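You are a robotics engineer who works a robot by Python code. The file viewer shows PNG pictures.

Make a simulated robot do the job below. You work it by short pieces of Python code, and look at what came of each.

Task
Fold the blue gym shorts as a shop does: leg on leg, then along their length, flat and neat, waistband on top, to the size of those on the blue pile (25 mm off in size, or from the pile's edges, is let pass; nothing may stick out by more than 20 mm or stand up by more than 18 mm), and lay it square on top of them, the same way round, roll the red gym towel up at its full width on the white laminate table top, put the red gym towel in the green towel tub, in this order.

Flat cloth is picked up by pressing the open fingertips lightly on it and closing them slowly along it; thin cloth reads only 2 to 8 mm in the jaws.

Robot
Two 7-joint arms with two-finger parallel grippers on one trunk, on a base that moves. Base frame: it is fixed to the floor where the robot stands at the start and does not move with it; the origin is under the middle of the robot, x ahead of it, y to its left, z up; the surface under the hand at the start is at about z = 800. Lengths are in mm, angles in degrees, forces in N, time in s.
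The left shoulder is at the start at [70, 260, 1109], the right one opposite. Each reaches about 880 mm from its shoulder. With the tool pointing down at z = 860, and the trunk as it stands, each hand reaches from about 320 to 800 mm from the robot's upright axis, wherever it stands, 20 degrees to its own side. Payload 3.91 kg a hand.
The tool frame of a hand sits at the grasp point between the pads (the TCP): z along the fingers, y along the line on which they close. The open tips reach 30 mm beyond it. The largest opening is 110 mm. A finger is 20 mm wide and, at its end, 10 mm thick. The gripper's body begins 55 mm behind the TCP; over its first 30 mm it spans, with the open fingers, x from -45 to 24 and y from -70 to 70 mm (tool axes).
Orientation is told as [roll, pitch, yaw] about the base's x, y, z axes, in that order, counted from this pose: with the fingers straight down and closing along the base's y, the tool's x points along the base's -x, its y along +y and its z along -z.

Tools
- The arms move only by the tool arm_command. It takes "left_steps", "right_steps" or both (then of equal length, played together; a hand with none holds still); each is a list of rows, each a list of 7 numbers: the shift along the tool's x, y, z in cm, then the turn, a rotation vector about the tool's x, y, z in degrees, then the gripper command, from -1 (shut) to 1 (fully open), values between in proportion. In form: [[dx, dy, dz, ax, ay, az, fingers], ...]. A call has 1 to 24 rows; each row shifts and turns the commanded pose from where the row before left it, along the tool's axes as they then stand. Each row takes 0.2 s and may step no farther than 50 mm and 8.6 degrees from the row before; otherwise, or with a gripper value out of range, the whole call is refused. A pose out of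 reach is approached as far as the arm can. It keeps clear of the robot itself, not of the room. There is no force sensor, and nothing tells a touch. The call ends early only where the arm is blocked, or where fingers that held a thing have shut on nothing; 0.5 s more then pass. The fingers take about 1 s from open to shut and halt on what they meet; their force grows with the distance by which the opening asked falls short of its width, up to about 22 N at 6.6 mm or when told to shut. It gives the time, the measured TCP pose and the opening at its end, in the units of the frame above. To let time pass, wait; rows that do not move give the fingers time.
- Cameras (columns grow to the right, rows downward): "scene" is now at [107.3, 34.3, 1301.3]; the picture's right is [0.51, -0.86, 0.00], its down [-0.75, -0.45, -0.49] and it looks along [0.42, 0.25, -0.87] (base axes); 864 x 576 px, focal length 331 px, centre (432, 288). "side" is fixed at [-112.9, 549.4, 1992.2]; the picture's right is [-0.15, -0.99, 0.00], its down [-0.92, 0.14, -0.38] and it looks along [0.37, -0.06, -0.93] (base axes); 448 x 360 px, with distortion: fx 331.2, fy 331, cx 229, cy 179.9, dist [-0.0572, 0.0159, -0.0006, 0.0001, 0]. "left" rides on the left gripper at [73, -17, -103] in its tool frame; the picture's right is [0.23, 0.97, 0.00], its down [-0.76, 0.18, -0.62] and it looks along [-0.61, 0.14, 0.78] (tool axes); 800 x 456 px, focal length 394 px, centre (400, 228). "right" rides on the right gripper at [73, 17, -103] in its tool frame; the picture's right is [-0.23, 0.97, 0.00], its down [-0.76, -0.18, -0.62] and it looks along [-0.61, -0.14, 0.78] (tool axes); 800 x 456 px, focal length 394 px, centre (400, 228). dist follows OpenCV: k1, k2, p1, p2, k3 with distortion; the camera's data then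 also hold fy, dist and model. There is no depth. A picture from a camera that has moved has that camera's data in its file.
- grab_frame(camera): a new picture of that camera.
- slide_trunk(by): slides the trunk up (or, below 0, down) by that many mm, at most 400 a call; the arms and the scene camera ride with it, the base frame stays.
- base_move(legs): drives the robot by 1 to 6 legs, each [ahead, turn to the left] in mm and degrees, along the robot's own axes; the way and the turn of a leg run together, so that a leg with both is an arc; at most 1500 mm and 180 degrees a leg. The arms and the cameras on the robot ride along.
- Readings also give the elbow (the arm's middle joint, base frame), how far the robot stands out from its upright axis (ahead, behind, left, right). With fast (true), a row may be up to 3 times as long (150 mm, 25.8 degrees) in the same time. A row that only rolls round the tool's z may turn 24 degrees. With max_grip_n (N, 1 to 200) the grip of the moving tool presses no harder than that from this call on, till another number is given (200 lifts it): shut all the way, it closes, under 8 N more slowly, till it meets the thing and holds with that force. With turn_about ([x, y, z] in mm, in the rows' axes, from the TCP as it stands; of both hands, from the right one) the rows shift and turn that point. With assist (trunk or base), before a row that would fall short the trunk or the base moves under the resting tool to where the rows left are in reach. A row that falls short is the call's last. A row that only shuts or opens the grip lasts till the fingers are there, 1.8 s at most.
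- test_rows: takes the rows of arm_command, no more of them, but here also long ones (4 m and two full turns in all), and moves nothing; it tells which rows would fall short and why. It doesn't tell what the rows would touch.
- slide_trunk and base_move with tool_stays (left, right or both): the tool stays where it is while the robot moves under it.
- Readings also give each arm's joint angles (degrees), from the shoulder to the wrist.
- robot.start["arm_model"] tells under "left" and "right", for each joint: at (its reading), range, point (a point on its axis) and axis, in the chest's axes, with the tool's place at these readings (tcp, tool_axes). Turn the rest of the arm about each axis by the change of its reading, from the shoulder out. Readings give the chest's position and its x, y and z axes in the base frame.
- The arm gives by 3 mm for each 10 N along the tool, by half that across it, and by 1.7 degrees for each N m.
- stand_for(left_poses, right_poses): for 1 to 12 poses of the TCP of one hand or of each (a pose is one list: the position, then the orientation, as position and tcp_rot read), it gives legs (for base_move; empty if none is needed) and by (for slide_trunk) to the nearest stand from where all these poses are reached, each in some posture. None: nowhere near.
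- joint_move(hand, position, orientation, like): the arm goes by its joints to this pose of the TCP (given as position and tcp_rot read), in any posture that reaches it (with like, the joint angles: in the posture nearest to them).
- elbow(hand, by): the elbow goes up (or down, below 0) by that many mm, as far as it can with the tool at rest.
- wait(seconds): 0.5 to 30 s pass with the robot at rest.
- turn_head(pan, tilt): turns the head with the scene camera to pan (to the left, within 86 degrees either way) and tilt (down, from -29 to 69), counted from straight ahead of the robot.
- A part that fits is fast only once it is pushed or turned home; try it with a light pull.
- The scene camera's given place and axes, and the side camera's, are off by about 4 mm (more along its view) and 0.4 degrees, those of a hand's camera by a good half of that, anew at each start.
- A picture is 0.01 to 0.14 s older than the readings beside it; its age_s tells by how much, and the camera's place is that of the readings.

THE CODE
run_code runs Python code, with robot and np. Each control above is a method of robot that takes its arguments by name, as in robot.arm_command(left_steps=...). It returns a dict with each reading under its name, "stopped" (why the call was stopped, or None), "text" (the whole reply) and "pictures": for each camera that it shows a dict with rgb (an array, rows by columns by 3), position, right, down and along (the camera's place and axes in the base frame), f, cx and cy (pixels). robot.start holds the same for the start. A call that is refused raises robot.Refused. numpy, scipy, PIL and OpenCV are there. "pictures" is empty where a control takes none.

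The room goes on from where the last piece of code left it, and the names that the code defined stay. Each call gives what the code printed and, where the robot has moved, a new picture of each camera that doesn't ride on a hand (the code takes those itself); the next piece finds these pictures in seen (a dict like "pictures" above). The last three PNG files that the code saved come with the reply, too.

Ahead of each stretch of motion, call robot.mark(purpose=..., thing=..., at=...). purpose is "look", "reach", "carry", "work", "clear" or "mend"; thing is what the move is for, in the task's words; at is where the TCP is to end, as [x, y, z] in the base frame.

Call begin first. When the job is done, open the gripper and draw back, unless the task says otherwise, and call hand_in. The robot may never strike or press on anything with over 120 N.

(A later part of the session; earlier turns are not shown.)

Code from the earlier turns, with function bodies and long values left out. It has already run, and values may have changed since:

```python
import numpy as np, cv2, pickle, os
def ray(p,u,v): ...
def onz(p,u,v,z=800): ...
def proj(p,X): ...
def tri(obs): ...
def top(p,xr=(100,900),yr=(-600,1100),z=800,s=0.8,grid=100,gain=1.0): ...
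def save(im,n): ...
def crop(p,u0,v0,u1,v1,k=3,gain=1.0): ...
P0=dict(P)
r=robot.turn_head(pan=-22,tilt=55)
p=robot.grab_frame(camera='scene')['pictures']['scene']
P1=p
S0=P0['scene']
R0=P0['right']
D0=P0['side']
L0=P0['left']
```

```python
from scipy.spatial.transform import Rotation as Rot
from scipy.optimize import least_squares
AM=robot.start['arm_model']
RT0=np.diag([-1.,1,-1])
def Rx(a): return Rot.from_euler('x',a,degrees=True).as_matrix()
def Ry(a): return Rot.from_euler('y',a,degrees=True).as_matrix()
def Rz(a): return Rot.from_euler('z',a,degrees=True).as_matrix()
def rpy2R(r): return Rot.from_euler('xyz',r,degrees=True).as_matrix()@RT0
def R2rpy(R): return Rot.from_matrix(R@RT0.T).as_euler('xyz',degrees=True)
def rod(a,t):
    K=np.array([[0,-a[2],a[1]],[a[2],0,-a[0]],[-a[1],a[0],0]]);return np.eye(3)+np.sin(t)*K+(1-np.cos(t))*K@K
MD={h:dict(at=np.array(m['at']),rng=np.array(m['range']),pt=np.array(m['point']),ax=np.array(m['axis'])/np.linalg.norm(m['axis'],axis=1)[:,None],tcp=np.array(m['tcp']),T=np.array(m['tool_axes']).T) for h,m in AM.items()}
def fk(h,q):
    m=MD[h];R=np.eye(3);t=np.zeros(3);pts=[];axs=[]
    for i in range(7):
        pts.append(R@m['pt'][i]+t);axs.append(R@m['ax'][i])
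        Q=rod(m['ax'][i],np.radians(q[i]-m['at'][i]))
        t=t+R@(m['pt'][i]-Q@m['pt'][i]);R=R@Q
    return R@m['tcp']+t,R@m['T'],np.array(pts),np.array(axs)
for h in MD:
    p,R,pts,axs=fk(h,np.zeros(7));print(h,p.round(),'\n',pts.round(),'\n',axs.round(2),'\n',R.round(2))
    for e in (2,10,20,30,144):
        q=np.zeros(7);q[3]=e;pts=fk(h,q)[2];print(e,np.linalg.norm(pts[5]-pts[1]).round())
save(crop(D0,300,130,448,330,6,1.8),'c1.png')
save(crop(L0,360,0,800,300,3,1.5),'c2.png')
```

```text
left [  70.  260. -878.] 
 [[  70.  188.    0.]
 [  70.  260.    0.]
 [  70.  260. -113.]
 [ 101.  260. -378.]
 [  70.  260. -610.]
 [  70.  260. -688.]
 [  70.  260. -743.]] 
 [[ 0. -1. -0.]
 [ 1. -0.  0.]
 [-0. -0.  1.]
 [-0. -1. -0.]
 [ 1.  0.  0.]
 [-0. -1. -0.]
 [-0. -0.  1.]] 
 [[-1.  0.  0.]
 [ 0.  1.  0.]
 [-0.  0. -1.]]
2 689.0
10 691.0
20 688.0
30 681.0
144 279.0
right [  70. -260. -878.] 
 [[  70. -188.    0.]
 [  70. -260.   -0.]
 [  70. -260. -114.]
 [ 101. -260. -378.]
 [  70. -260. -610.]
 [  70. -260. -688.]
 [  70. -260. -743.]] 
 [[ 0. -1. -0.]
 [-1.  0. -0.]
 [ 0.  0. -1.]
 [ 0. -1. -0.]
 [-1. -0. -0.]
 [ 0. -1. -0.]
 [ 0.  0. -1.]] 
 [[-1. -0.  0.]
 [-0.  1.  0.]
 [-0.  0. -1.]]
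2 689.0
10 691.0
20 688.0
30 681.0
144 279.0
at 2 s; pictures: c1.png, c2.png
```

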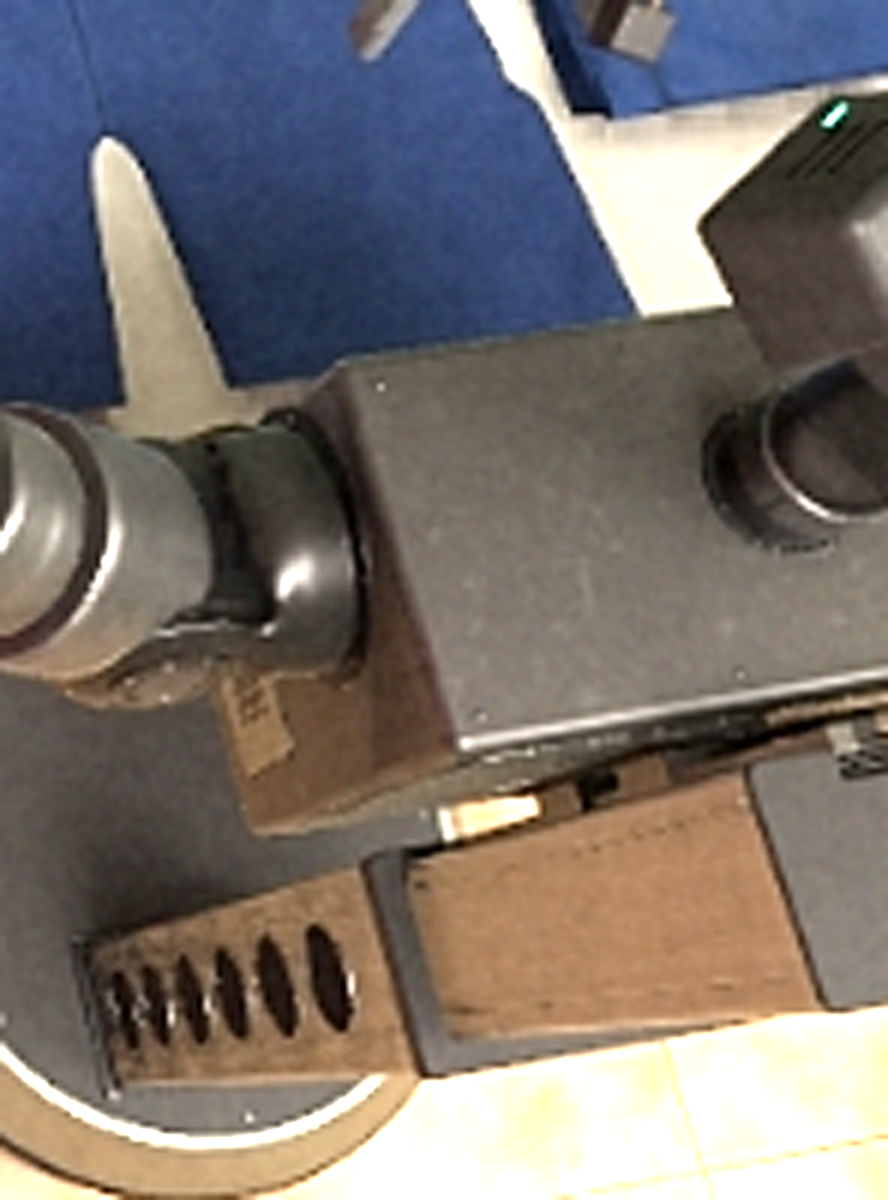

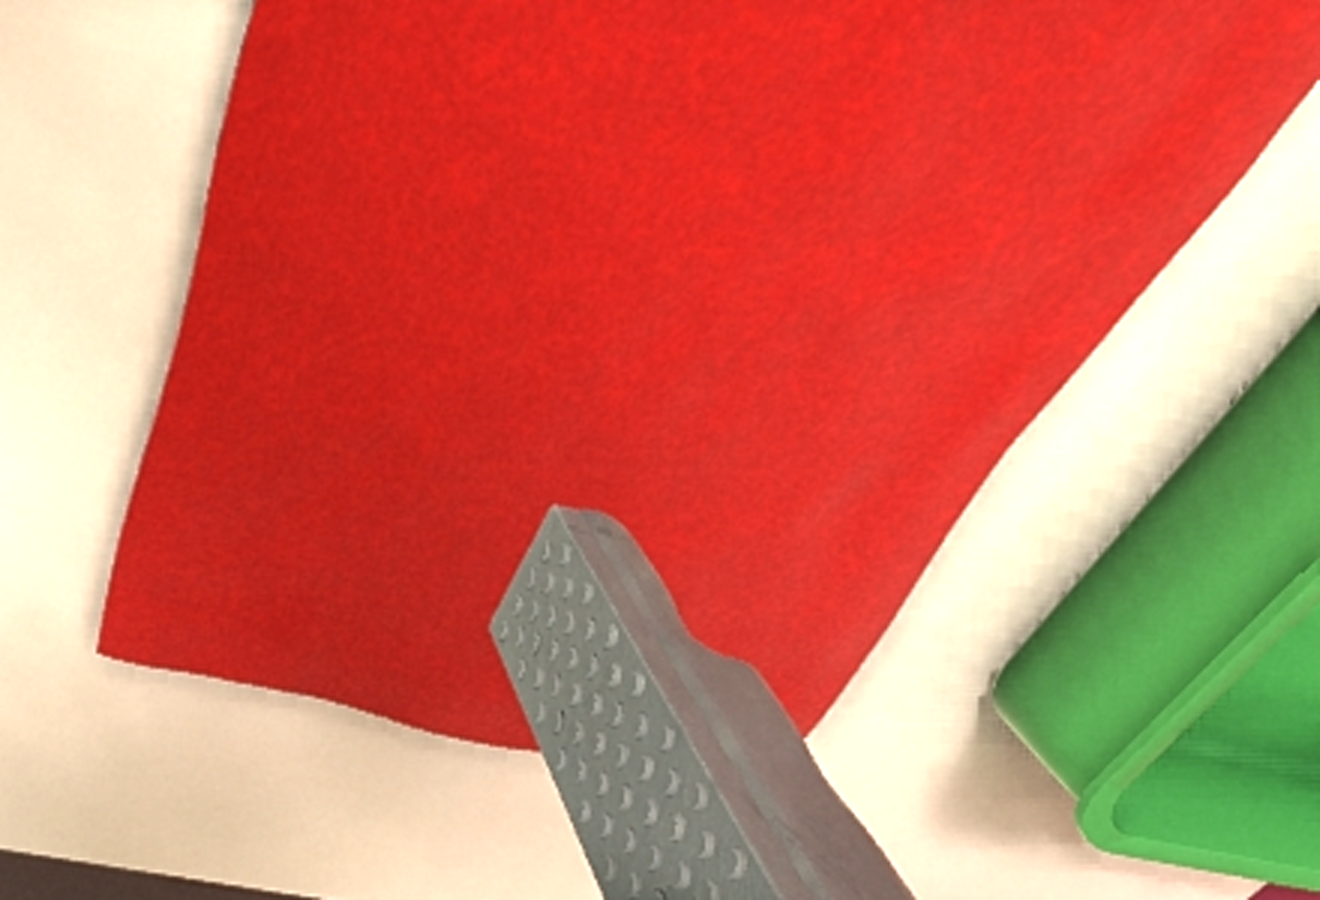

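```python
def ik(h,p,R,q0,elb=None,we=0.0,it=40,mar=3):
    m=MD[h];q=np.array(q0,float);lo=m['rng'][:,0]+mar;hi=m['rng'][:,1]-mar;lo[3]=18
    for k in range(it):
        pp,RR,pts,axs=fk(h,q)
        e=np.r_[p-pp,300*Rot.from_matrix(R@RR.T).as_rotvec()]
        if np.linalg.norm(e)<0.5: break
        J=np.vstack([np.cross(axs,pp-pts).T,300*axs.T])
        free=np.ones(7,bool)
        for _ in range(3):
            Jf=J*free
            dq=np.degrees(Jf.T@np.linalg.solve(Jf@Jf.T+100*np.eye(6),e))
            bad=((q<=lo+1e-6)&(dq<0))|((q>=hi-1e-6)&(dq>0))
            if not (bad&free).any(): break
            free&=~bad
        s=np.abs(dq).max()
        if s>20: dq*=20/s
        q=np.clip(q+dq,lo,hi)
    return q,np.linalg.norm(e)
def tochest(p,R,b):
    Q=Rz(b[2]).T
    return Q@(np.array(p,float)-np.array([b[0],b[1],b[3]])),Q@R
def spheres(h,q):
    p,R,pts,axs=fk(h,q);S=[]
    for t in np.linspace(0.25,1,6): S.append(np.r_[pts[1]+(pts[3]-pts[1])*t,58])
    for t in np.linspace(0.2,1,5): S.append(np.r_[pts[3]+(pts[5]-pts[3])*t,50])
    for c,r in [((0,0,-135),45),((-10,35,-80),38),((-10,-35,-80),38),((75,0,-108),32),((0,0,-10),28)]:
        S.append(np.r_[p+R@np.array(c),r])
    return np.array(S)
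def body_clear(S):
    def box(lo,hi):
        d=np.maximum(np.maximum(np.array(lo)-S[:,:3],S[:,:3]-np.array(hi)),0);return (np.linalg.norm(d,axis=1)-S[:,3])
    return min(box([-40,-180,-185],[135,180,80])[1:].min(),box([-20,-90,80],[150,90,290]).min())
def pair_clear(A,B):
    return (np.linalg.norm(A[:,None,:3]-B[None,:,:3],axis=2)-A[:,None,3]-B[None,:,3]).min()
rng=np.random.default_rng(0)
def sols(h,p,R,n=14):
    out=[];m=MD[h]
    for k in range(n):
        q0=m['rng'][:,0]+(m['rng'][:,1]-m['rng'][:,0])*(0.15+0.7*rng.random(7))
        q,e=ik(h,p,R,q0,it=60)
        if e<1: out.append(q)
    return out
def ori(yaw=0,lean=0,tilt=0):
    # lean>0: fingers point to +x ; tilt>0: fingers point to +y
    return Rx(tilt)@Ry(-lean)@Rz(yaw)@RT0
print(ori(0,20,0)[:,2],ori(0,0,20)[:,2])
import itertools,time
def wristd(h,tip,R,b):
    w=np.array(tip)-220*R[:,2];p,_=tochest(w,R,b);return np.linalg.norm(p-MD[h]['pt'][1])
res=[]
for near,far in (('left','right'),('right','left')):
  for bx in (-100,-50,0,30):
    for by in range(-100,301,50):
      for hd in range(-40,41,10):
        for lean in (0,25):
          b=(bx,by,hd,1060)
          d=[wristd(near,(275,400,800),ori(),b),wristd(near,(275,-190,810),ori(0,0,30),b),wristd(far,(685,280,800),ori(0,lean,0),b),wristd(far,(685,-75,810),ori(0,lean,30),b),wristd(far,(685,104,990),ori(0,lean,10),b)]
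          res.append((max(d),near,b,lean,np.round(d)))
res.sort(key=lambda r:r[0])
for nr in ('left','right'):
    for r in [r for r in res if r[1]==nr][:8]: print(r)
    for r in [r for r in res if r[1]==nr and r[2][0]==0 and r[2][1]==0][:2]: print(r)
    for r in [r for r in res if r[1]==nr and r[3]==0][:2]: print(r)
```

```text
[ 0.34202014  0.         -0.93969262] [ 0.          0.34202014 -0.93969262]
(np.float64(613.3048911167458), 'left', (30, -50, 40, 1060), 25, array([415., 613., 596., 351., 455.]))
(np.float64(631.3111190678763), 'left', (0, -50, 40, 1060), 25, array([442., 631., 613., 380., 478.]))
(np.float64(636.993459994689), 'left', (30, -100, 40, 1060), 25, array([442., 574., 637., 359., 487.]))
(np.float64(642.2733686133289), 'left', (30, -50, 30, 1060), 25, array([370., 602., 642., 385., 500.]))
(np.float64(645.0111594593304), 'left', (30, 0, 30, 1060), 25, array([346., 645., 602., 380., 471.]))
(np.float64(648.3348834395978), 'left', (30, 0, 20, 1060), 25, array([302., 631., 648., 417., 516.]))
(np.float64(651.7699474571135), 'left', (30, -50, 40, 1060), 0, array([415., 613., 652., 439., 532.]))
(np.float64(653.5490823288217), 'left', (0, -100, 40, 1060), 25, array([467., 593., 654., 387., 509.]))
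(np.float64(660.154743437929), 'left', (0, 0, 30, 1060), 25, array([374., 660., 621., 409., 495.]))
(np.float64(667.5887704708365), 'left', (0, 0, 20, 1060), 25, array([329., 644., 668., 446., 540.]))
(np.float64(651.7699474571135), 'left', (30, -50, 40, 1060), 0, array([415., 613., 652., 439., 532.]))
(np.float64(654.2518398415815), 'left', (30, 0, 40, 1060), 0, array([393., 654., 616., 439., 508.]))
(np.float64(612.2115019149273), 'right', (30, 150, -40, 1060), 25, array([612., 418., 348., 593., 433.]))
(np.float64(630.2642670310864), 'right', (0, 150, -40, 1060), 25, array([630., 444., 377., 611., 457.]))
(np.float64(634.2325631936809), 'right', (30, 200, -40, 1060), 25, array([573., 445., 355., 634., 462.]))
(np.float64(639.5931116333084), 'right', (30, 150, -30, 1060), 25, array([601., 372., 381., 640., 477.]))
(np.float64(643.9974712545538), 'right', (30, 100, -30, 1060), 25, array([644., 349., 377., 600., 450.]))
(np.float64(645.7913877894022), 'right', (30, 100, -20, 1060), 25, array([630., 305., 414., 646., 495.]))
(np.float64(650.873230960036), 'right', (0, 200, -40, 1060), 25, array([592., 469., 384., 651., 485.]))
(np.float64(653.256309397359), 'right', (30, 100, -40, 1060), 0, array([653., 396., 437., 621., 496.]))
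(np.float64(692.6717620922626), 'right', (0, 0, 0, 1060), 25, array([693., 217., 526., 684., 570.]))
(np.float64(715.3975713849896), 'right', (0, 0, -10, 1060), 25, array([715., 260., 483., 640., 524.]))
(np.float64(653.256309397359), 'right', (30, 100, -40, 1060), 0, array([653., 396., 437., 621., 496.]))
(np.float64(656.9078299585145), 'right', (30, 150, -40, 1060), 0, array([612., 418., 437., 657., 517.]))
at 2 s; pictures: none, as the robot has not moved
```

```python
def swivel_family(h,p,R,q0,n=14,step=9):
    # walk along the null space both ways
    fam=[q0]
    for sg in (1,-1):
        q=q0.copy();prev=None
        for k in range(n):
            pp,RR,pts,axs=fk(h,q);J=np.vstack([np.cross(axs,pp-pts).T,300*axs.T])
            v=np.linalg.svd(J)[2][-1]
            if prev is None: v=v*sg
            elif v@prev<0: v=-v
            prev=v
            q2,e=ik(h,p,R,q+v*step*1.5,it=10)
            if e>1 or np.abs(q2-q).max()<2: break
            q=q2;fam.append(q)
    return fam
def allsol(h,tip,R,b,n=5):
    p,Rc=tochest(np.array(tip)-30*R[:,2],R,b)
    if wristd(h,tip,R,b)>688: return []
    out=[]
    for q in sols(h,p,Rc,n):
        if all(np.abs(q-o).max()>20 for o in out): out+=swivel_family(h,p,Rc,q)
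    return out
def bestpair(tl,Rl,tr,Rr,b):
    A=[(q,spheres('left',q)) for q in allsol('left',tl,Rl,b)];B=[(q,spheres('right',q)) for q in allsol('right',tr,Rr,b)]
    A=[(q,S,min(body_clear(S),(S[:11,2]-S[:11,3]).min()+b[3]-830)) for q,S in A];B=[(q,S,min(body_clear(S),(S[:11,2]-S[:11,3]).min()+b[3]-830)) for q,S in B]
    best=(-999,)
    sh={'l':np.array([[70,260,0,62],[70,200,0,62]]),'r':np.array([[70,-260,0,62],[70,-200,0,62]])}
    for qa,Sa,ca in A:
        for qb,Sb,cb in B:
            pc=pair_clear(np.vstack([Sa,sh['l']]),np.vstack([Sb,sh['r']]))
            c=min(pc,ca+15,cb+15)
            if c>best[0]: best=(round(c),round(pc),round(ca),round(cb),qa.round(),qb.round())
    return best
t0=time.time()
for b in [(0,0,0,1109),(0,0,20,1109),(0,0,25,1109),(0,0,30,1109),(0,0,30,1200),(-50,80,10,1109),(-30,120,10,1109)]:
    print(b)
    print('  pick',bestpair((275,400,800),ori(180),(685,280,800),ori(180,25),b))
    print('  apex',bestpair((275,104,1085),ori(180),(685,104,975),ori(180,20,10),b))
    print('  end ',bestpair((275,-190,815),ori(180,0,25),(685,-75,815),ori(180,10,30),b))
print(time.time()-t0)
```

```text
(0, 0, 0, 1109)
  pick (-999,)
  apex (-999,)
  end  (-999,)
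(0, 0, 20, 1109)
  pick (-999,)
  apex (54, 144, 39, 45, array([ 158.,    3., -108.,  121.,  -35.,   49.,   23.]), array([ 130.,    5., -144.,   85.,  -36.,   22.,   15.]))
  end  (-999,)
(0, 0, 25, 1109)
  pick (-999,)
  apex (47, 164, 32, 89, array([ 159.,   -1., -109.,  118.,  -31.,   50.,   20.]), array([110.,  23., -98.,  83., -81.,  -1.,  -3.]))
  end  (-999,)
(0, 0, 30, 1109)
  pick (57, 195, 107, 42, array([  97.,   32., -103.,  122.,  -79.,   -0.,  -31.]), array([ 74.,  -6., -40.,  33., -75., -72., -50.]))
  apex (39, 147, 24, 74, array([ 162.,   -5., -112.,  115.,  -25.,   51.,   18.]), array([ 134.,   19., -144.,   97.,  -44.,   15.,   15.]))
  end  (-999,)
(0, 0, 30, 1200)
  pick (53, 195, 106, 38, array([ 80.,  32., -98., 114., -81., -13., -38.]), array([ 65.,  -5., -47.,  33., -54., -68., -64.]))
  apex (-999,)
  end  (-999,)
(-50, 80, 10, 1109)
  pick (-999,)
  apex (40, 94, 25, 41, array([ 161.,   -4., -117.,  113.,  -25.,   52.,   32.]), array([ 124.,    0., -144.,   68.,  -35.,   31.,    1.]))
  end  (-999,)
(-30, 120, 10, 1109)
  pick (-999,)
  apex (-999,)
  end  (-999,)
2.433117389678955
at 2 s; pictures: none, as the robot has not moved
```

```python
def show(h,tip,R,b,n=12):
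    S=allsol(h,tip,R,b,n)
    if not S: return 'none d=%d'%wristd(h,tip,R,b)
    m=MD[h]['rng']
    mg=[np.minimum(q-m[:,0],m[:,1]-q).min() for q in S];i=int(np.argmax(mg))
    return len(S),round(mg[i]),S[i].round().tolist(),(fk(h,S[i])[2][3]+[0,0,b[3]]).round().tolist(),round(body_clear(spheres(h,S[i])))
for hd in (-30,-15,0,15,30):
  for z in (1109,1250):
    b=(0,0,hd,z);print(b)
    for tl in (0,25):
        print('  L end',tl,show('left',(275,-190,815),ori(180,0,tl),b))
    print('  R end',show('right',(685,-75,815),ori(180,10,30),b))
```

```text
(0, 0, -30, 1109)
  L end 0 (6, 14, [104.0, -9.0, -104.0, 119.0, -70.0, 4.0, 67.0], [430.0, 172.0, 1191.0], 33)
  L end 25 none d=489
  R end none d=728
(0, 0, -30, 1250)
  L end 0 (5, 13, [83.0, -10.0, -113.0, 107.0, -71.0, -13.0, 56.0], [434.0, 168.0, 1192.0], 33)
  L end 25 none d=535
  R end none d=761
(0, 0, -15, 1109)
  L end 0 none d=451
  L end 25 none d=542
  R end (8, 12, [95.0, -11.0, -129.0, 40.0, -27.0, 42.0, -22.0], [437.0, -165.0, 1119.0], 34)
(0, 0, -15, 1250)
  L end 0 none d=494
  L end 25 none d=584
  R end none d=697
(0, 0, 0, 1109)
  L end 0 none d=499
  L end 25 none d=588
  R end (22, 39, [93.0, 19.0, -107.0, 68.0, -45.0, 18.0, -30.0], [438.0, -354.0, 1120.0], 85)
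(0, 0, 0, 1250)
  L end 0 none d=539
  L end 25 none d=626
  R end (17, 37, [77.0, 14.0, -105.0, 52.0, -40.0, 16.0, -43.0], [433.0, -320.0, 1158.0], 74)
(0, 0, 15, 1109)
  L end 0 none d=540
  L end 25 none d=623
  R end (16, 39, [95.0, 44.0, -108.0, 89.0, -45.0, 9.0, -24.0], [361.0, -503.0, 1124.0], 127)
(0, 0, 15, 1250)
  L end 0 none d=576
  L end 25 none d=660
  R end (21, 44, [73.0, 40.0, -98.0, 76.0, -40.0, 4.0, -38.0], [363.0, -483.0, 1157.0], 119)
(0, 0, 30, 1109)
  L end 0 none d=571
  L end 25 none d=649
  R end (24, 35, [93.0, 70.0, -103.0, 103.0, -49.0, 3.0, -24.0], [228.0, -606.0, 1110.0], 160)
(0, 0, 30, 1250)
  L end 0 none d=606
  L end 25 none d=684
  R end (20, 49, [69.0, 64.0, -98.0, 92.0, -33.0, -1.0, -34.0], [246.0, -589.0, 1177.0], 154)
at 2 s; pictures: none, as the robot has not moved
```

```python
def brod(a,t):
    K=np.array([[0,-a[2],a[1]],[a[2],0,-a[0]],[-a[1],a[0],0]])
    return np.eye(3)+np.sin(t)[:,None,None]*K+(1-np.cos(t))[:,None,None]*(K@K)
def bfk(h,Q):
    m=MD[h];n=len(Q);R=np.tile(np.eye(3),(n,1,1));t=np.zeros((n,3));pts=np.zeros((n,7,3));axs=np.zeros((n,7,3))
    for i in range(7):
        pts[:,i]=R@m['pt'][i]+t;axs[:,i]=R@m['ax'][i]
        M=brod(m['ax'][i],np.radians(Q[:,i]-m['at'][i]))
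        t=t+np.einsum('nij,nj->ni',R,m['pt'][i]-M@m['pt'][i]);R=R@M
    return R@m['tcp']+t,R@m['T'],pts,axs
def bik(h,Pp,RR,Q0,mar=6,it=35):
    m=MD[h];lo=m['rng'][:,0]+mar;hi=m['rng'][:,1]-mar;lo[3]=28;lo[6]=-1e4;hi[6]=1e4;Q=np.clip(Q0,lo,hi)
    for k in range(it):
        p,R,pts,axs=bfk(h,Q)
        e=np.c_[Pp-p,300*Rot.from_matrix(RR@R.transpose(0,2,1)).as_rotvec()]
        J=np.concatenate([np.cross(axs,p[:,None]-pts),300*axs],2).transpose(0,2,1)
        free=np.ones_like(Q)
        for _ in range(2):
            Jf=J*free[:,None,:]
            dq=np.degrees(np.einsum('nji,nj->ni',Jf,np.linalg.solve(Jf@Jf.transpose(0,2,1)+100*np.eye(6),e[...,None])[...,0]))
            free=free*~(((Q<=lo+1e-6)&(dq<0))|((Q>=hi-1e-6)&(dq>0)))
        dq*=np.minimum(1,20/np.maximum(np.abs(dq).max(1),1e-9))[:,None]
        Q=np.clip(Q+dq,lo,hi)
    return Q,np.linalg.norm(e,axis=1)
SEEDS=np.array([[110,0,-110,100,-50,20,0],[90,50,-90,90,-50,0,0],[60,20,-40,60,-50,-40,0],[150,5,-110,110,-30,50,0]],float)
def feas(h,items,mar=6):
    # items: (tip,R,b)
    Pp=[];RR=[]
    for tip,R,b in items:
        p,Rc=tochest(np.array(tip)-30*R[:,2],R,b);Pp.append(p);RR.append(Rc)
    k=len(SEEDS);Pp=np.repeat(Pp,k,0);RR=np.repeat(RR,k,0);Q0=np.tile(SEEDS,(len(items),1))
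    Q,e=bik(h,Pp,RR,Q0,mar)
    ok=e<1.5
    for i in np.where(ok)[0]:
        ok[i]=body_clear(spheres(h,Q[i]))>12
    return ok.reshape(-1,k).any(1)
HD=np.arange(-50,71,5)
def windows(bx,by,z,ph):
    print('base',bx,by,z,' '*12,''.join('|' if h%25==0 else ' ' for h in HD))
    for name,h,tip,R in ph:
        ok=feas(h,[(tip,R,(bx,by,hd,z)) for hd in HD])
        w=HD[ok]
        print('%-28s'%name,''.join('#' if o else '.' for o in ok),(w.min(),w.max()) if len(w) else '')
ph=[('N pick t-45','left',(280,405,800),ori(0,0,-45)),
    ('F pick l25','right',(690,285,800),ori(0,25,0)),
    ('N 60','left',(280,255,1060),ori(0,-15,-45)),
    ('F 60','right',(690,195,960),ori(0,25,0)),
    ('N 90','left',(280,104,1100),ori(0,-15,-45)),
    ('F 90','right',(690,104,985),ori(0,25,0)),
    ('N 120','left',(280,-45,1060),ori(0,-15,-45)),
    ('F 120','right',(690,15,960),ori(0,25,10)),
    ('N 150','left',(280,-155,950),ori(0,-15,-30)),
    ('N end t-20','left',(280,-195,815),ori(0,-15,-20)),
    ('N end t0','left',(280,-195,815),ori(0,-15,0)),
    ('F end t25','right',(690,-75,815),ori(0,25,25))]
t0=time.time()
for bx,by,z in [(0,0,1109),(0,0,1200),(-40,-100,1150),(0,-150,1150),(0,-220,1150)]:
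    windows(bx,by,z,ph)
print(time.time()-t0)
```

```text
base 0 0 1109              |    |    |    |    |    
N pick t-45                  ..######################. (np.int64(-40), np.int64(65))
F pick l25                   ...............########## (np.int64(25), np.int64(70))
N 60                         ..........############... (np.int64(0), np.int64(55))
F 60                         ..............#########.. (np.int64(20), np.int64(60))
N 90                         ...........###########... (np.int64(5), np.int64(55))
F 90                         ............#########.... (np.int64(10), np.int64(50))
N 120                        ..........#########...... (np.int64(0), np.int64(40))
F 120                        .........###########....# (np.int64(-5), np.int64(70))
N 150                        ......########........... (np.int64(-20), np.int64(15))
N end t-20                   ..#########.............. (np.int64(-40), np.int64(0))
N end t0                     ########................. (np.int64(-50), np.int64(-15))
F end t25                    ......################### (np.int64(-20), np.int64(70))
base 0 0 1200              |    |    |    |    |    
N pick t-45                  ..#####################.. (np.int64(-40), np.int64(60))
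F pick l25                   ...............########## (np.int64(25), np.int64(70))
N 60                         ...........############.. (np.int64(5), np.int64(60))
F 60                         .............###########. (np.int64(15), np.int64(65))
N 90                         ............##########... (np.int64(10), np.int64(55))
F 90                         ...........###########... (np.int64(5), np.int64(55))
N 120                        ...........########...... (np.int64(5), np.int64(40))
F 120                        ........#############.### (np.int64(-10), np.int64(70))
N 150                        .....#########........... (np.int64(-25), np.int64(15))
N end t-20                   ###########.............. (np.int64(-50), np.int64(0))
N end t0                     ########................. (np.int64(-50), np.int64(-15))
F end t25                    ......################### (np.int64(-20), np.int64(70))
base -40 -100 1150              |    |    |    |    |    
N pick t-45                  .###################..... (np.int64(-45), np.int64(45))
F pick l25                   ...................###### (np.int64(45), np.int64(70))
N 60                         ....####..#############.. (np.int64(-30), np.int64(60))
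F 60                         ...............########## (np.int64(25), np.int64(70))
N 90                         .........############.... (np.int64(-5), np.int64(50))
F 90                         ..............#########.. (np.int64(20), np.int64(60))
N 120                        ..........###########.... (np.int64(0), np.int64(50))
F 120                        ...........###########..# (np.int64(5), np.int64(70))
N 150                        ........#########........ (np.int64(-10), np.int64(30))
N end t-20                   ....##########........... (np.int64(-30), np.int64(15))
N end t0                     ..#########.............. (np.int64(-40), np.int64(0))
F end t25                    .........################ (np.int64(-5), np.int64(70))
base 0 -150 1150              |    |    |    |    |    
N pick t-45                  ...###############....... (np.int64(-35), np.int64(35))
F pick l25                   ....................##### (np.int64(50), np.int64(70))
N 60                         .....#####..##########.#. (np.int64(-25), np.int64(65))
F 60                         ................######### (np.int64(30), np.int64(70))
N 90                         ..........############... (np.int64(0), np.int64(55))
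F 90                         ...............#########. (np.int64(25), np.int64(65))
N 120                        ............##########... (np.int64(10), np.int64(55))
F 120                        ............###########.. (np.int64(10), np.int64(60))
N 150                        ..........#########...... (np.int64(0), np.int64(40))
N end t-20                   .......#########......... (np.int64(-15), np.int64(25))
N end t0                     .....#######............. (np.int64(-25), np.int64(5))
F end t25                    ........################# (np.int64(-10), np.int64(70))
base 0 -220 1150              |    |    |    |    |    
N pick t-45                  .....#####.##............ (np.int64(-25), np.int64(10))
F pick l25                   ......................### (np.int64(60), np.int64(70))
N 60                         ##########..........#.... (np.int64(-50), np.int64(50))
F 60                         ..................####### (np.int64(40), np.int64(70))
N 90                         .....####.###########.... (np.int64(-25), np.int64(50))
F 90                         ................######### (np.int64(30), np.int64(70))
N 120                        ............###########.. (np.int64(10), np.int64(60))
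F 120                        .............###########. (np.int64(15), np.int64(65))
N 150                        ............########..... (np.int64(10), np.int64(45))
N end t-20                   .........#########....... (np.int64(-5), np.int64(35))
N end t0                     .......########.......... (np.int64(-15), np.int64(20))
F end t25                    ..........############### (np.int64(0), np.int64(70))
2.3187057971954346
at 2 s; pictures: none, as the robot has not moved
```

```python
def oriN(tilt,lean=0): return Ry(-lean)@Rx(tilt)@Rz(90)@RT0
ph=[('N pick','left',(280,398,805),oriN(-35)),
    ('N 280','left',(280,280,935),oriN(-35,-5)),
    ('F pick l28','right',(697,275,804),ori(180,28,0)),
    ('N 190','left',(280,190,1025),oriN(-35,-12)),
    ('N 104','left',(280,104,1095),oriN(-40,-15)),
    ('F 104','right',(697,104,985),ori(180,28,0)),
    ('N 10','left',(280,10,1025),oriN(-45,-15)),
    ('F 10','right',(697,10,900),ori(180,28,15)),
    ('N -70','left',(280,-70,945),oriN(-45,-15)),
    ('N -70 t-20','left',(280,-70,945),oriN(-20,-15)),
    ('F end t25','right',(697,-65,820),ori(180,25,25)),
    ('N -130 t-20','left',(280,-130,885),oriN(-20,-15)),
    ('N end t-20','left',(280,-190,820),oriN(-20,-10)),
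    ('N end t0','left',(280,-190,820),oriN(0,-10)),
    ('N end t15','left',(280,-190,820),oriN(15,-10))]
for bx,by,z in [(0,0,1109),(0,0,1170)]:
    windows(bx,by,z,ph)
```

```text
base 0 0 1109              |    |    |    |    |    
N pick                       ..######################. (np.int64(-40), np.int64(65))
N 280                        .............###########. (np.int64(15), np.int64(65))
F pick l28                   ...............########## (np.int64(25), np.int64(70))
N 190                        ............###########.. (np.int64(10), np.int64(60))
N 104                        ...........###########... (np.int64(5), np.int64(55))
F 104                        ............#########.... (np.int64(10), np.int64(50))
N 10                         ............#########.... (np.int64(10), np.int64(50))
F 10                         ........################# (np.int64(-10), np.int64(70))
N -70                        ...........########...... (np.int64(5), np.int64(40))
N -70 t-20                   ........#######.......... (np.int64(-10), np.int64(20))
F end t25                    ......################### (np.int64(-20), np.int64(70))
N -130 t-20                  ......#######............ (np.int64(-20), np.int64(10))
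N end t-20                   ...########.............. (np.int64(-35), np.int64(0))
N end t0                     ########................. (np.int64(-50), np.int64(-15))
N end t15                    ######................... (np.int64(-50), np.int64(-25))
base 0 0 1170              |    |    |    |    |    
N pick                       ..######################. (np.int64(-40), np.int64(65))
N 280                        .............###########. (np.int64(15), np.int64(65))
F pick l28                   ...............########## (np.int64(25), np.int64(70))
N 190                        .............##########.. (np.int64(15), np.int64(60))
N 104                        ............###########.. (np.int64(10), np.int64(60))
F 104                        ...........##########.... (np.int64(5), np.int64(50))
N 10                         ............#########.... (np.int64(10), np.int64(50))
F 10                         ........################# (np.int64(-10), np.int64(70))
N -70                        ..........#########...... (np.int64(0), np.int64(40))
N -70 t-20                   ........#######.......... (np.int64(-10), np.int64(20))
F end t25                    ......################### (np.int64(-20), np.int64(70))
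N -130 t-20                  .....########............ (np.int64(-25), np.int64(10))
N end t-20                   ..#########.............. (np.int64(-40), np.int64(0))
N end t0                     ########................. (np.int64(-50), np.int64(-15))
N end t15                    ######................... (np.int64(-50), np.int64(-25))
at 2 s; pictures: none, as the robot has not moved
```

```python
from scipy.spatial.transform import Slerp
ST={}
def upd(r):
    for k,v in r.items():
        if k not in('pictures',): ST[k]=v
    return r
def pose(h): return np.array(ST[h+'_position'],float),rpy2R(ST[h+'_tcp_rot'])
def tipof(h):
    p,R=pose(h);return p+30*R[:,2]
def brief():
    print('t',ST['time_s'],'stopped',ST.get('stopped'),'base',ST['robot x, y, heading'],'chest z',ST['chest position'][2])
    for h in('left','right'):
        print(' ',h,'tip',tipof(h).round(1),'rot',ST[h+'_tcp_rot'],'w',ST[h+'_grip_width'],'q',ST[h+'_joint angles'])
def g_of(w): return float(np.clip(w/55.0-1,-1,1))
GW={'left':110,'right':110}
def seg(a,b,n,ease=False):
    # a,b=(tip,R,width): n poses from just after a to b
    s=np.arange(1,n+1)/n
    if ease: s=0.5*s+0.5*(3*s*s-2*s**3)
    sl=Slerp([0,1],Rot.from_matrix([a[1],b[1]]))
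    return [(np.array(a[0],float)*(1-t)+np.array(b[0],float)*t,sl(min(t,1)).as_matrix(),a[2]*(1-t)+b[2]*t) for t in s]
def cur(h): return (tipof(h),pose(h)[1],GW[h])
def chain(a,*parts):
    out=[]
    for b,n in parts:
        out+=seg(a,b,n);a=b
    return out
def torows(start,path):
    p=start[0]-30*start[1][:,2];R=start[1];rows=[]
    for tip,R2,w in path:
        p2=np.array(tip)-30*R2[:,2]
        rows.append([*(R.T@(p2-p)/10).tolist(),*Rot.from_matrix(R.T@R2).as_rotvec(degrees=True).tolist(),g_of(w)])
        p,R=p2,R2
    return rows
def mk(L,Rr,sl=None,sr=None):
    kw={}
    if L: kw['left_steps']=torows(sl or cur('left'),L)
    if Rr: kw['right_steps']=torows(sr or cur('right'),Rr)
    return kw
def stepsz(kw):
    for k,v in kw.items():
        v=np.array(v);print(k,len(v),'max mm',(np.linalg.norm(v[:,:3],axis=1).max()*10).round(1),'max deg',np.linalg.norm(v[:,3:6],axis=1).max().round(1))
def test(L=None,Rr=None,**k):
    kw=mk(L,Rr);stepsz(kw);r=robot.test_rows(**kw,**k);print(r['text'][:900]);return r
CMD={}
def go(L=None,Rr=None,sl=None,sr=None,**k):
    kw=mk(L,Rr,sl,sr);r=upd(robot.arm_command(**kw,**k))
    for h,pp in(('left',L),('right',Rr)):
        if pp:
            GW[h]=pp[-1][2];CMD[h]=pp[-1];print(h,'tip - aim',(tipof(h)-pp[-1][0]).round(1))
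    brief();return r
def grab(c): return robot.grab_frame(camera=c)['pictures'][c]
def baseof(): return (*ST['robot x, y, heading'],ST['chest position'][2])
upd(robot.grab_frame(camera='side'))
print({k:ST[k] for k in ST if k!='text'})
robot.mark(purpose="reach",thing="blue gym shorts",at=[280,420,870])
upd(robot.base_move(legs=[[0,28]]));brief()
```

```text
{'stopped': None, 'taken': ''}
t 3.5 stopped None base [0.2, -0.6, 27.6] chest z 1109.2
  left tip [ 121.2  610.6 1026.5] rot [-0.1, 0.0, 27.7] w 110.1 q [-10.3, 133.0, 11.6, 115.0, -67.2, 36.6, 131.2]
  right tip [ 270.7  165.3 1124.6] rot [0.0, 0.0, 27.6] w 110.1 q [151.3, 1.6, -97.5, 109.2, -55.8, 54.6, -148.7]
at 4 s; pictures: scene, side
```

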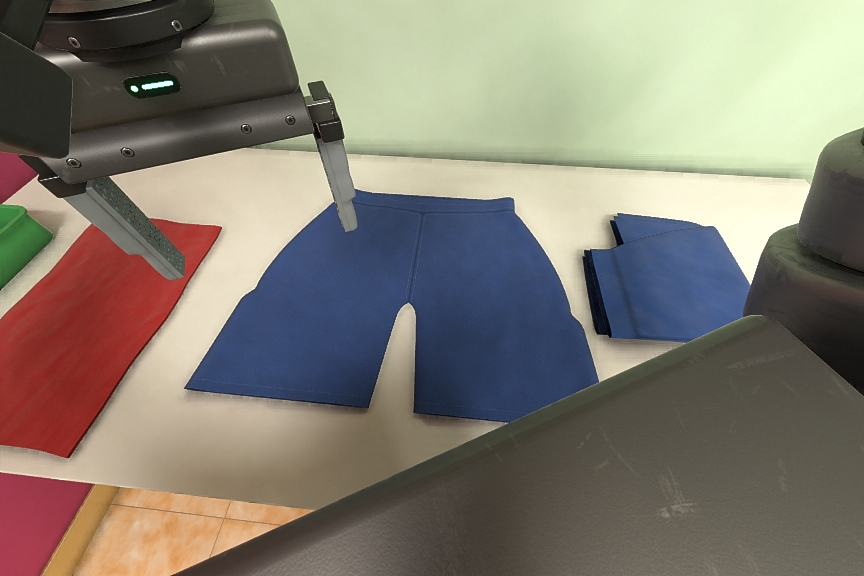

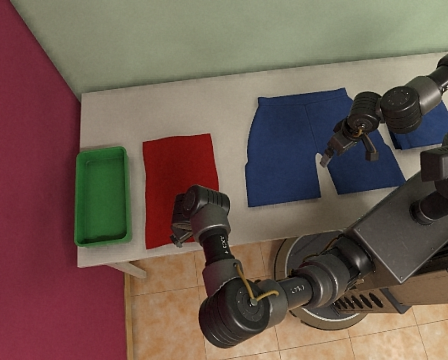

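```python
P2={c:grab(c) for c in('scene','side','left','right')}
def track(h,path,b=None,q=None):
    b=b or baseof();q=np.array(ST[h+'_joint angles'] if q is None else q,float);m=MD[h];out=[]
    for tip,R,w in path:
        p,Rc=tochest(np.array(tip)-30*R[:,2],R,b)
        for k in range(3):
            pp,RR,pts,axs=fk(h,q);J=np.vstack([np.cross(axs,pp-pts).T,300*axs.T]);v=np.linalg.svd(J)[2][-1]
            lo,hi=m['rng'][:,0],m['rng'][:,1]
            gr=1/np.maximum(q-lo,2)**2-1/np.maximum(hi-q,2)**2;gr[6]*=0.1
            q=q+v*np.clip(3000*(v@gr),-4,4)
            Q,e=bik(h,p[None],Rc[None],q[None],mar=2,it=8);q=Q[0]
        out.append((q.copy(),e[0]))
    return out
def report(L,Rr,b=None,ql=None,qr=None,every=3):
    a=track('left',L,b,ql) if L else None;c=track('right',Rr,b,qr) if Rr else None
    n=len(L or Rr)
    for i in list(range(0,n-1,every))+[n-1]:
        qa=a[i][0] if a else np.array(ST['left_joint angles']);qc=c[i][0] if c else np.array(ST['right_joint angles'])
        Sa,Sc=spheres('left',qa),spheres('right',qc)
        print(i,qa.round().astype(int).tolist(),round(a[i][1]) if a else '',qc.round().astype(int).tolist(),round(c[i][1]) if c else '','pair',round(pair_clear(Sa,Sc)),'body',round(body_clear(Sa)),round(body_clear(Sc)))
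    return (a[-1][0] if a else None),(c[-1][0] if c else None)
def viaposes(a,b,n,fR,lift=0):
    out=[]
    for t in np.arange(1,n+1)/n:
        e=0.5*t+0.5*(3*t*t-2*t**3)
        p=np.array(a[0])*(1-e)+np.array(b[0])*e;p[2]+=lift*np.sin(np.pi*e)
        out.append((p,fR(t),a[2]+(b[2]-a[2])*min(1,t*1.3)))
    return out
LA=viaposes(cur('left'),((280,420,860),None,50),24,lambda t:Rx(-35*t)@Rz(27.7+62.3*t)@RT0,20)
RA=viaposes(cur('right'),((672,272,875),None,50),24,lambda t:Ry(-28*t)@Rz(27.6-195*t)@RT0,30)
report(LA,RA)
test(LA,RA)
save(top(P2['scene'],xr=(100,900),yr=(-600,900),z=804,s=0.9),'t1.png')
save(P2['left']['rgb'],'c1.png');save(P2['right']['rgb'],'c2.png')
```

```text
0 [-11, 133, 12, 114, -66, 38, 134] 0 [150, 1, -97, 109, -59, 53, -143] 0 pair 257 body 131 30
3 [-15, 133, 15, 114, -65, 40, 145] 0 [149, 0, -102, 107, -61, 49, -124] 0 pair 253 body 132 26
6 [-20, 131, 20, 114, -62, 42, 157] 0 [147, -2, -109, 104, -61, 44, -106] 0 pair 280 body 133 22
9 [-29, 128, 31, 115, -64, 41, 169] 0 [142, -4, -116, 98, -62, 38, -89] 0 pair 258 body 137 18
12 [-42, 125, 46, 115, -67, 39, 181] 0 [135, -6, -121, 91, -63, 31, -72] 0 pair 249 body 141 16
15 [-51, 126, 51, 114, -62, 38, 193] 0 [126, -7, -124, 82, -65, 24, -55] 0 pair 266 body 139 21
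18 [-55, 130, 47, 113, -51, 37, 204] 0 [117, -8, -126, 70, -67, 17, -39] 0 pair 264 body 134 27
21 [-58, 134, 41, 111, -39, 38, 215] 0 [109, -10, -126, 57, -69, 11, -23] 0 pair 262 body 128 30
23 [-59, 136, 38, 110, -32, 40, 222] 0 [105, -11, -125, 50, -69, 7, -12] 0 pair 255 body 125 31
left_steps 24 max mm 15.6 max deg 3.0
right_steps 24 max mm 25.2 max deg 8.2
left hand would fall short: row 12, 13, 14, 15, 16, 17, 18, 19, 20, 21, 22, 23, 24 (row 12: joint 5, 7 at its end (1 is at the shoulder); short by 7.0 mm and 1.0 degrees; another posture of the arm reaches the last pose; with assist the robot looks for a place from which the rows are in reach)
at 4 s; pictures: scene, side, t1.png, c1.png, c2.png
```

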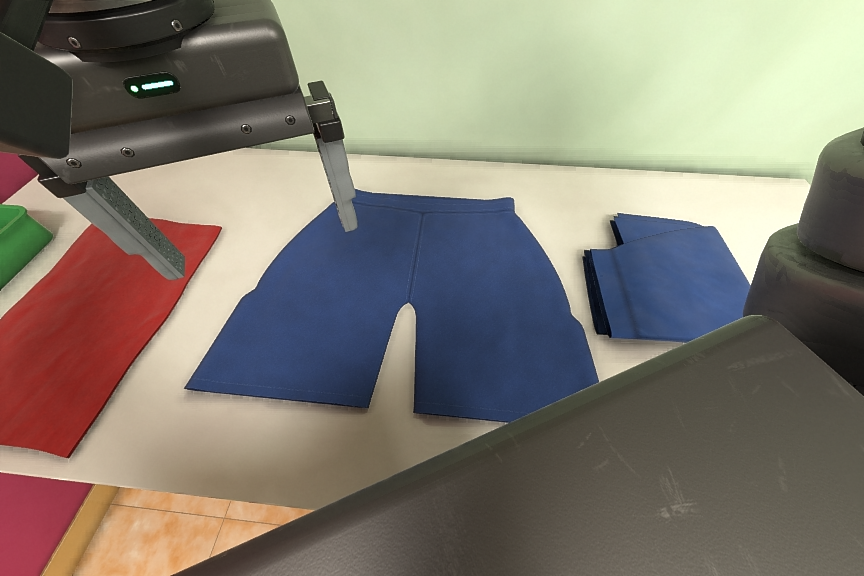

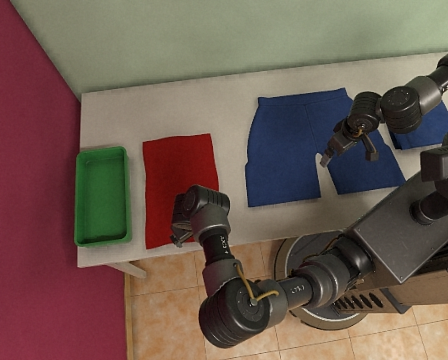

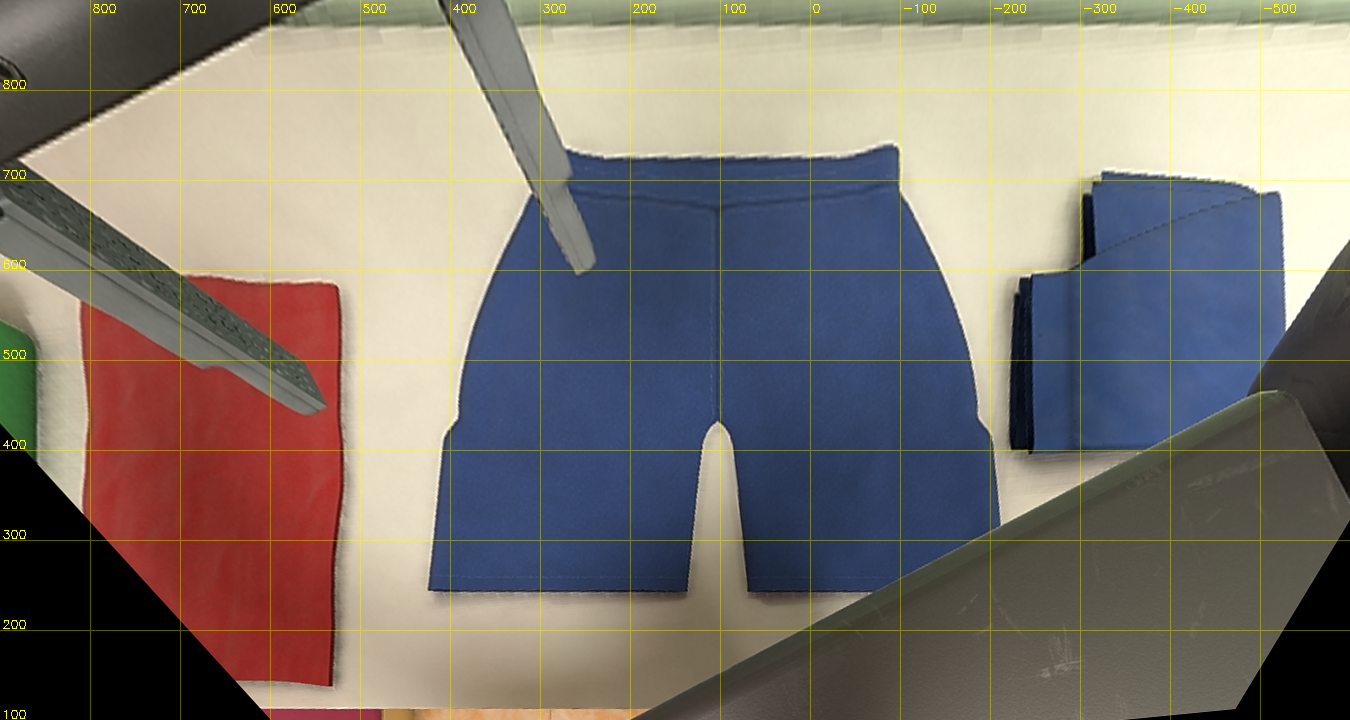

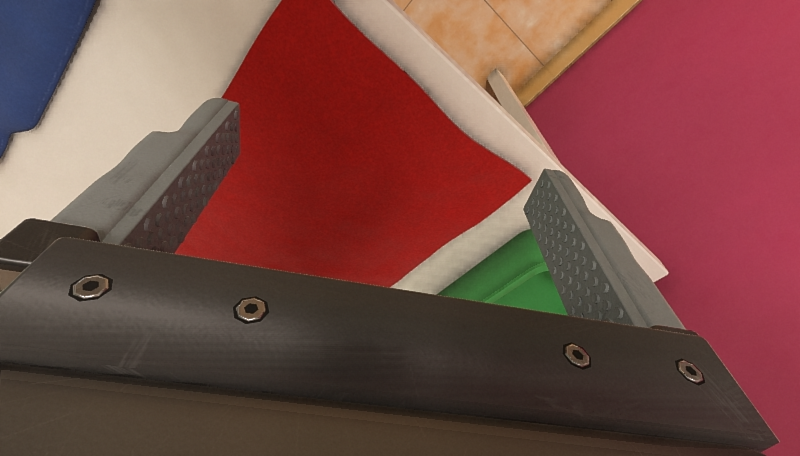

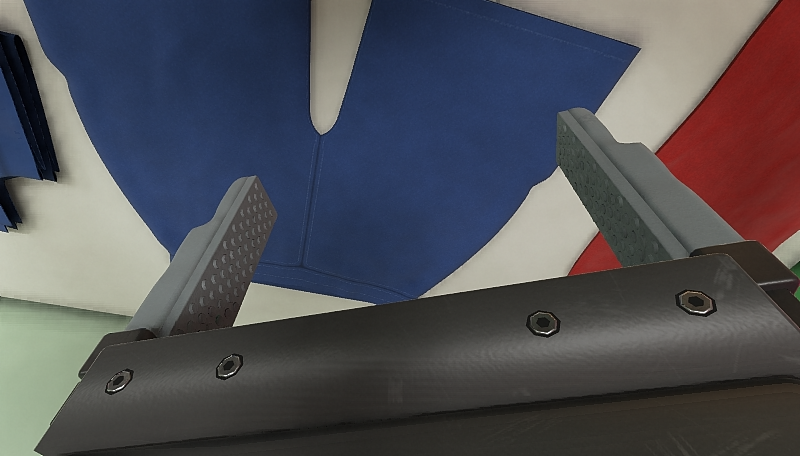

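```python
def oriN(tilt,lean=0,yaw=90): return Ry(-lean)@Rx(tilt)@Rz(yaw)@RT0
def foldN(yaw):
    return chain(((280,398,805),oriN(-35,0,yaw),0),(((280,280,935),oriN(-35,-5,yaw),0),5),(((280,190,1025),oriN(-35,-12,yaw),0),4),(((280,104,1095),oriN(-40,-15,yaw),0),4),(((280,10,1025),oriN(-45,-15,yaw),0),4),(((280,-70,945),oriN(-45,-15,yaw),0),4))
b=baseof()
for yaw in (90,-90):
    path=foldN(yaw)[::-1]+[((280,398,805),oriN(-35,0,yaw),0),((280,420,860),oriN(-35,0,yaw),0)]
    tr=track('left',path,b,[120,0,-110,100,-50,20,0])
    print(yaw)
    for (q,e),p in list(zip(tr,path))[::2]: print(p[0].round() if hasattr(p[0],'round') else p[0],q.round(),round(e),round(body_clear(spheres('left',q))))
for q in allsol('left',(280,420,860),oriN(-35,0,-90),b,20)[::2]: print(q.round(),(fk('left',q)[2][3]+[0,0,1109]).round())
```

```text
90
[280. -70. 945.] [ 106.   -6. -100.  116.  -25.   14.  -69.] 0 37
[280. -30. 985.] [108.   2. -94. 119. -29.  19. -68.] 0 49
[ 280.   10. 1025.] [111.   9. -90. 121. -31.  26. -67.] 0 61
[ 280.   57. 1060.] [115.  15. -88. 120. -34.  36. -68.] 0 71
[ 280.  104. 1095.] [119.  21. -87. 118. -38.  46. -71.] 0 79
[ 280.  147. 1060.] [118.  25. -91. 120. -42.  45. -79.] 0 88
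[ 280.  190. 1025.] [117.  29. -96. 122. -45.  44. -88.] 0 96
[280. 235. 980.] [ 114.   35. -100.  124.  -48.   39.  -99.] 0 108
[280. 280. 935.] [ 110.   40. -104.  123.  -50.   34. -111.] 0 118
[280. 327. 883.] [ 105.   45. -109.  119.  -52.   31. -125.] 0 127
[280. 374. 831.] [ 100.   48. -111.  113.  -53.   29. -138.] 0 132
(280, 420, 860) [ 104.   51. -112.  108.  -58.   35. -145.] 0 136
-90
[280. -70. 945.] [ 93.  -6. -84. 115. -47.  11. 107.] 0 41
[280. -30. 985.] [ 99.   1. -83. 119. -44.  18. 110.] 0 52
[ 280.   10. 1025.] [104.   8. -81. 121. -42.  26. 111.] 0 63
[ 280.   57. 1060.] [110.  15. -81. 120. -42.  35. 111.] 0 72
[ 280.  104. 1095.] [116.  20. -82. 117. -44.  46. 108.] 0 80
[ 280.  147. 1060.] [116.  25. -87. 120. -46.  45. 100.] 0 89
[ 280.  190. 1025.] [116.  29. -93. 122. -48.  43.  91.] 0 96
[280. 235. 980.] [113.  35. -98. 124. -49.  38.  80.] 0 108
[280. 280. 935.] [ 110.   41. -103.  123.  -51.   34.   68.] 0 119
[280. 327. 883.] [ 105.   45. -108.  119.  -52.   31.   55.] 0 127
[280. 374. 831.] [ 100.   48. -111.  113.  -53.   29.   42.] 0 133
(280, 420, 860) [ 104.   51. -111.  108.  -59.   35.   34.] 0 137
[-53. 144.  21. 110. -14.  41.  47.] [ 337.  473. 1274.]
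[-59. 136.  37. 110. -32.  40.  42.] [ 328.  508. 1235.]
[ 101.   52. -107.  108.  -61.   35.   34.] [ 323.  540. 1151.]
[ 89.  52. -88. 106. -75.  31.  31.] [ 325.  541. 1107.]
[ 107.   51. -117.  108.  -54.   36.   36.] [ 323.  535. 1173.]
[ 117.   46. -135.  109.  -39.   39.   40.] [ 326.  518. 1217.]
[120.  -3. 144. 107.  68.  33.  70.] [ 410.  258. 1278.]
[115.  -8. 133. 105.  81.  29.  73.] [ 421.  227. 1249.]
at 4 s; pictures: none, as the robot has not moved
```

```python
def toworld(p,b): return Rz(b[2])@p+np.array([b[0],b[1],b[3]])
def jsim(h,q1,b=None):
    b=b or baseof();q0=np.array(ST[h+'_joint angles']);o='right' if h=='left' else 'left';So=spheres(o,np.array(ST[o+'_joint angles']))
    for t in np.linspace(0,1,9):
        q=q0+(q1-q0)*t;p,R,pts,_=fk(h,q);S=spheres(h,q)
        print(round(t,2),'tip',toworld(p+30*R[:,2],b).round(),'elbow',toworld(pts[3],b).round(),'minz',round((S[:,2]-S[:,3]).min()+b[3]),'pair',round(pair_clear(S,So)),'body',round(body_clear(S)))
tipL=np.array([280,440,885.]);RL=oriN(-35)
qL=track('left',[(tipL,RL,0)]*3,b,[104,51,-112,108,-58,35,-145])[-1];print(qL)
jsim('left',qL[0])
```

```text
(array([ 109.49917727,   51.57785613, -115.21865525,  105.16065891,
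        -59.50943012,   40.15770502, -147.84488115]), np.float64(5.799907758190046e-13))
0.0 tip [ 121.  610. 1026.] elbow [-116.  539. 1362.] minz 1038 pair 264 body 132
0.12 tip [  74.  629. 1002.] elbow [-194.  552. 1314.] minz 1013 pair 284 body 150
0.25 tip [ 61. 624. 957.] elbow [-238.  567. 1247.] minz 966 pair 300 body 163
0.38 tip [ 83. 599. 911.] elbow [-245.  586. 1176.] minz 916 pair 310 body 171
0.5 tip [129. 559. 878.] elbow [-217.  607. 1118.] minz 879 pair 312 body 174
0.62 tip [183. 513. 863.] elbow [-161.  627. 1085.] minz 862 pair 306 body 170
0.75 tip [229. 470. 863.] elbow [ -92.  640. 1086.] minz 861 pair 292 body 162
0.88 tip [261. 441. 870.] elbow [ -24.  640. 1121.] minz 871 pair 275 body 150
1.0 tip [280. 440. 885.] elbow [  31.  624. 1183.] minz 890 pair 253 body 136
at 4 s; pictures: none, as the robot has not moved
```

```python
robot.mark(purpose="reach",thing="blue gym shorts",at=[280,437,870])
r=upd(robot.joint_move(hand='left',position=(tipL-30*RL[:,2]).tolist(),orientation=R2rpy(RL).tolist(),like=qL[0].tolist()));brief()
LA=seg(cur('left'),((280,418,845),RL,50),24,True)
RA=viaposes(cur('right'),((678,272,860),None,50),24,lambda t:Ry(-28*t)@Rz(27.6-200*t)@RT0,30)
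t=test(LA,RA);print({k:v for k,v in t.items() if k not in('text','pictures')})
```

```text
t 9.2 stopped None base [0.2, -0.6, 27.6] chest z 1108.4
  left tip [279.9 440.3 885. ] rot [0.0, 35.0, 90.1] w 110.1 q [107.8, 52.0, -112.2, 105.1, -61.7, 39.6, -148.1]
  right tip [ 269.9  165.8 1124.7] rot [0.0, 0.0, 27.6] w 110.1 q [151.4, 1.5, -97.4, 109.1, -55.9, 54.8, -148.8]
left_steps 24 max mm 2.4 max deg 0.0
right_steps 24 max mm 26.0 max deg 8.4
every row is in reach
{'stopped': None, 'every row is in reach': ''}
at 9 s; pictures: scene, side
```

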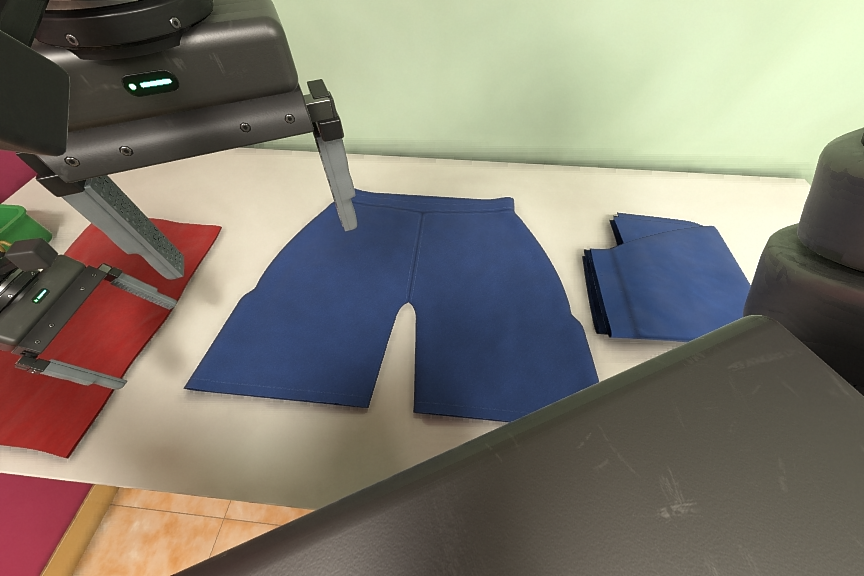

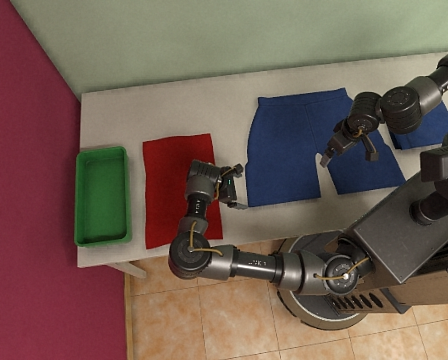

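```python
L3=grab('left')
robot.mark(purpose="reach",thing="blue gym shorts",at=[664,272,886])
r=go(LA,RA)
L4=grab('left');R4=grab('right');S4=grab('scene')
save(L3['rgb'],'c1.png');save(L4['rgb'],'c2.png');save(R4['rgb'],'c3.png')
```

```text
left tip - aim [ 0.4 -0.9 -0.2]
right tip - aim [ 0.2 -0.5 -0.5]
t 14.5 stopped None base [0.2, -0.6, 27.6] chest z 1109.4
  left tip [280.4 417.1 844.8] rot [0.1, 35.1, 90.2] w 49.9 q [101.9, 51.2, -111.6, 107.7, -57.1, 33.7, -145.5]
  right tip [678.2 271.5 859.5] rot [3.9, 27.9, -171.5] w 51.0 q [101.5, -10.4, -121.5, 47.6, -70.5, 2.6, -9.7]
at 15 s; pictures: scene, side, c1.png, c2.png, c3.png
```

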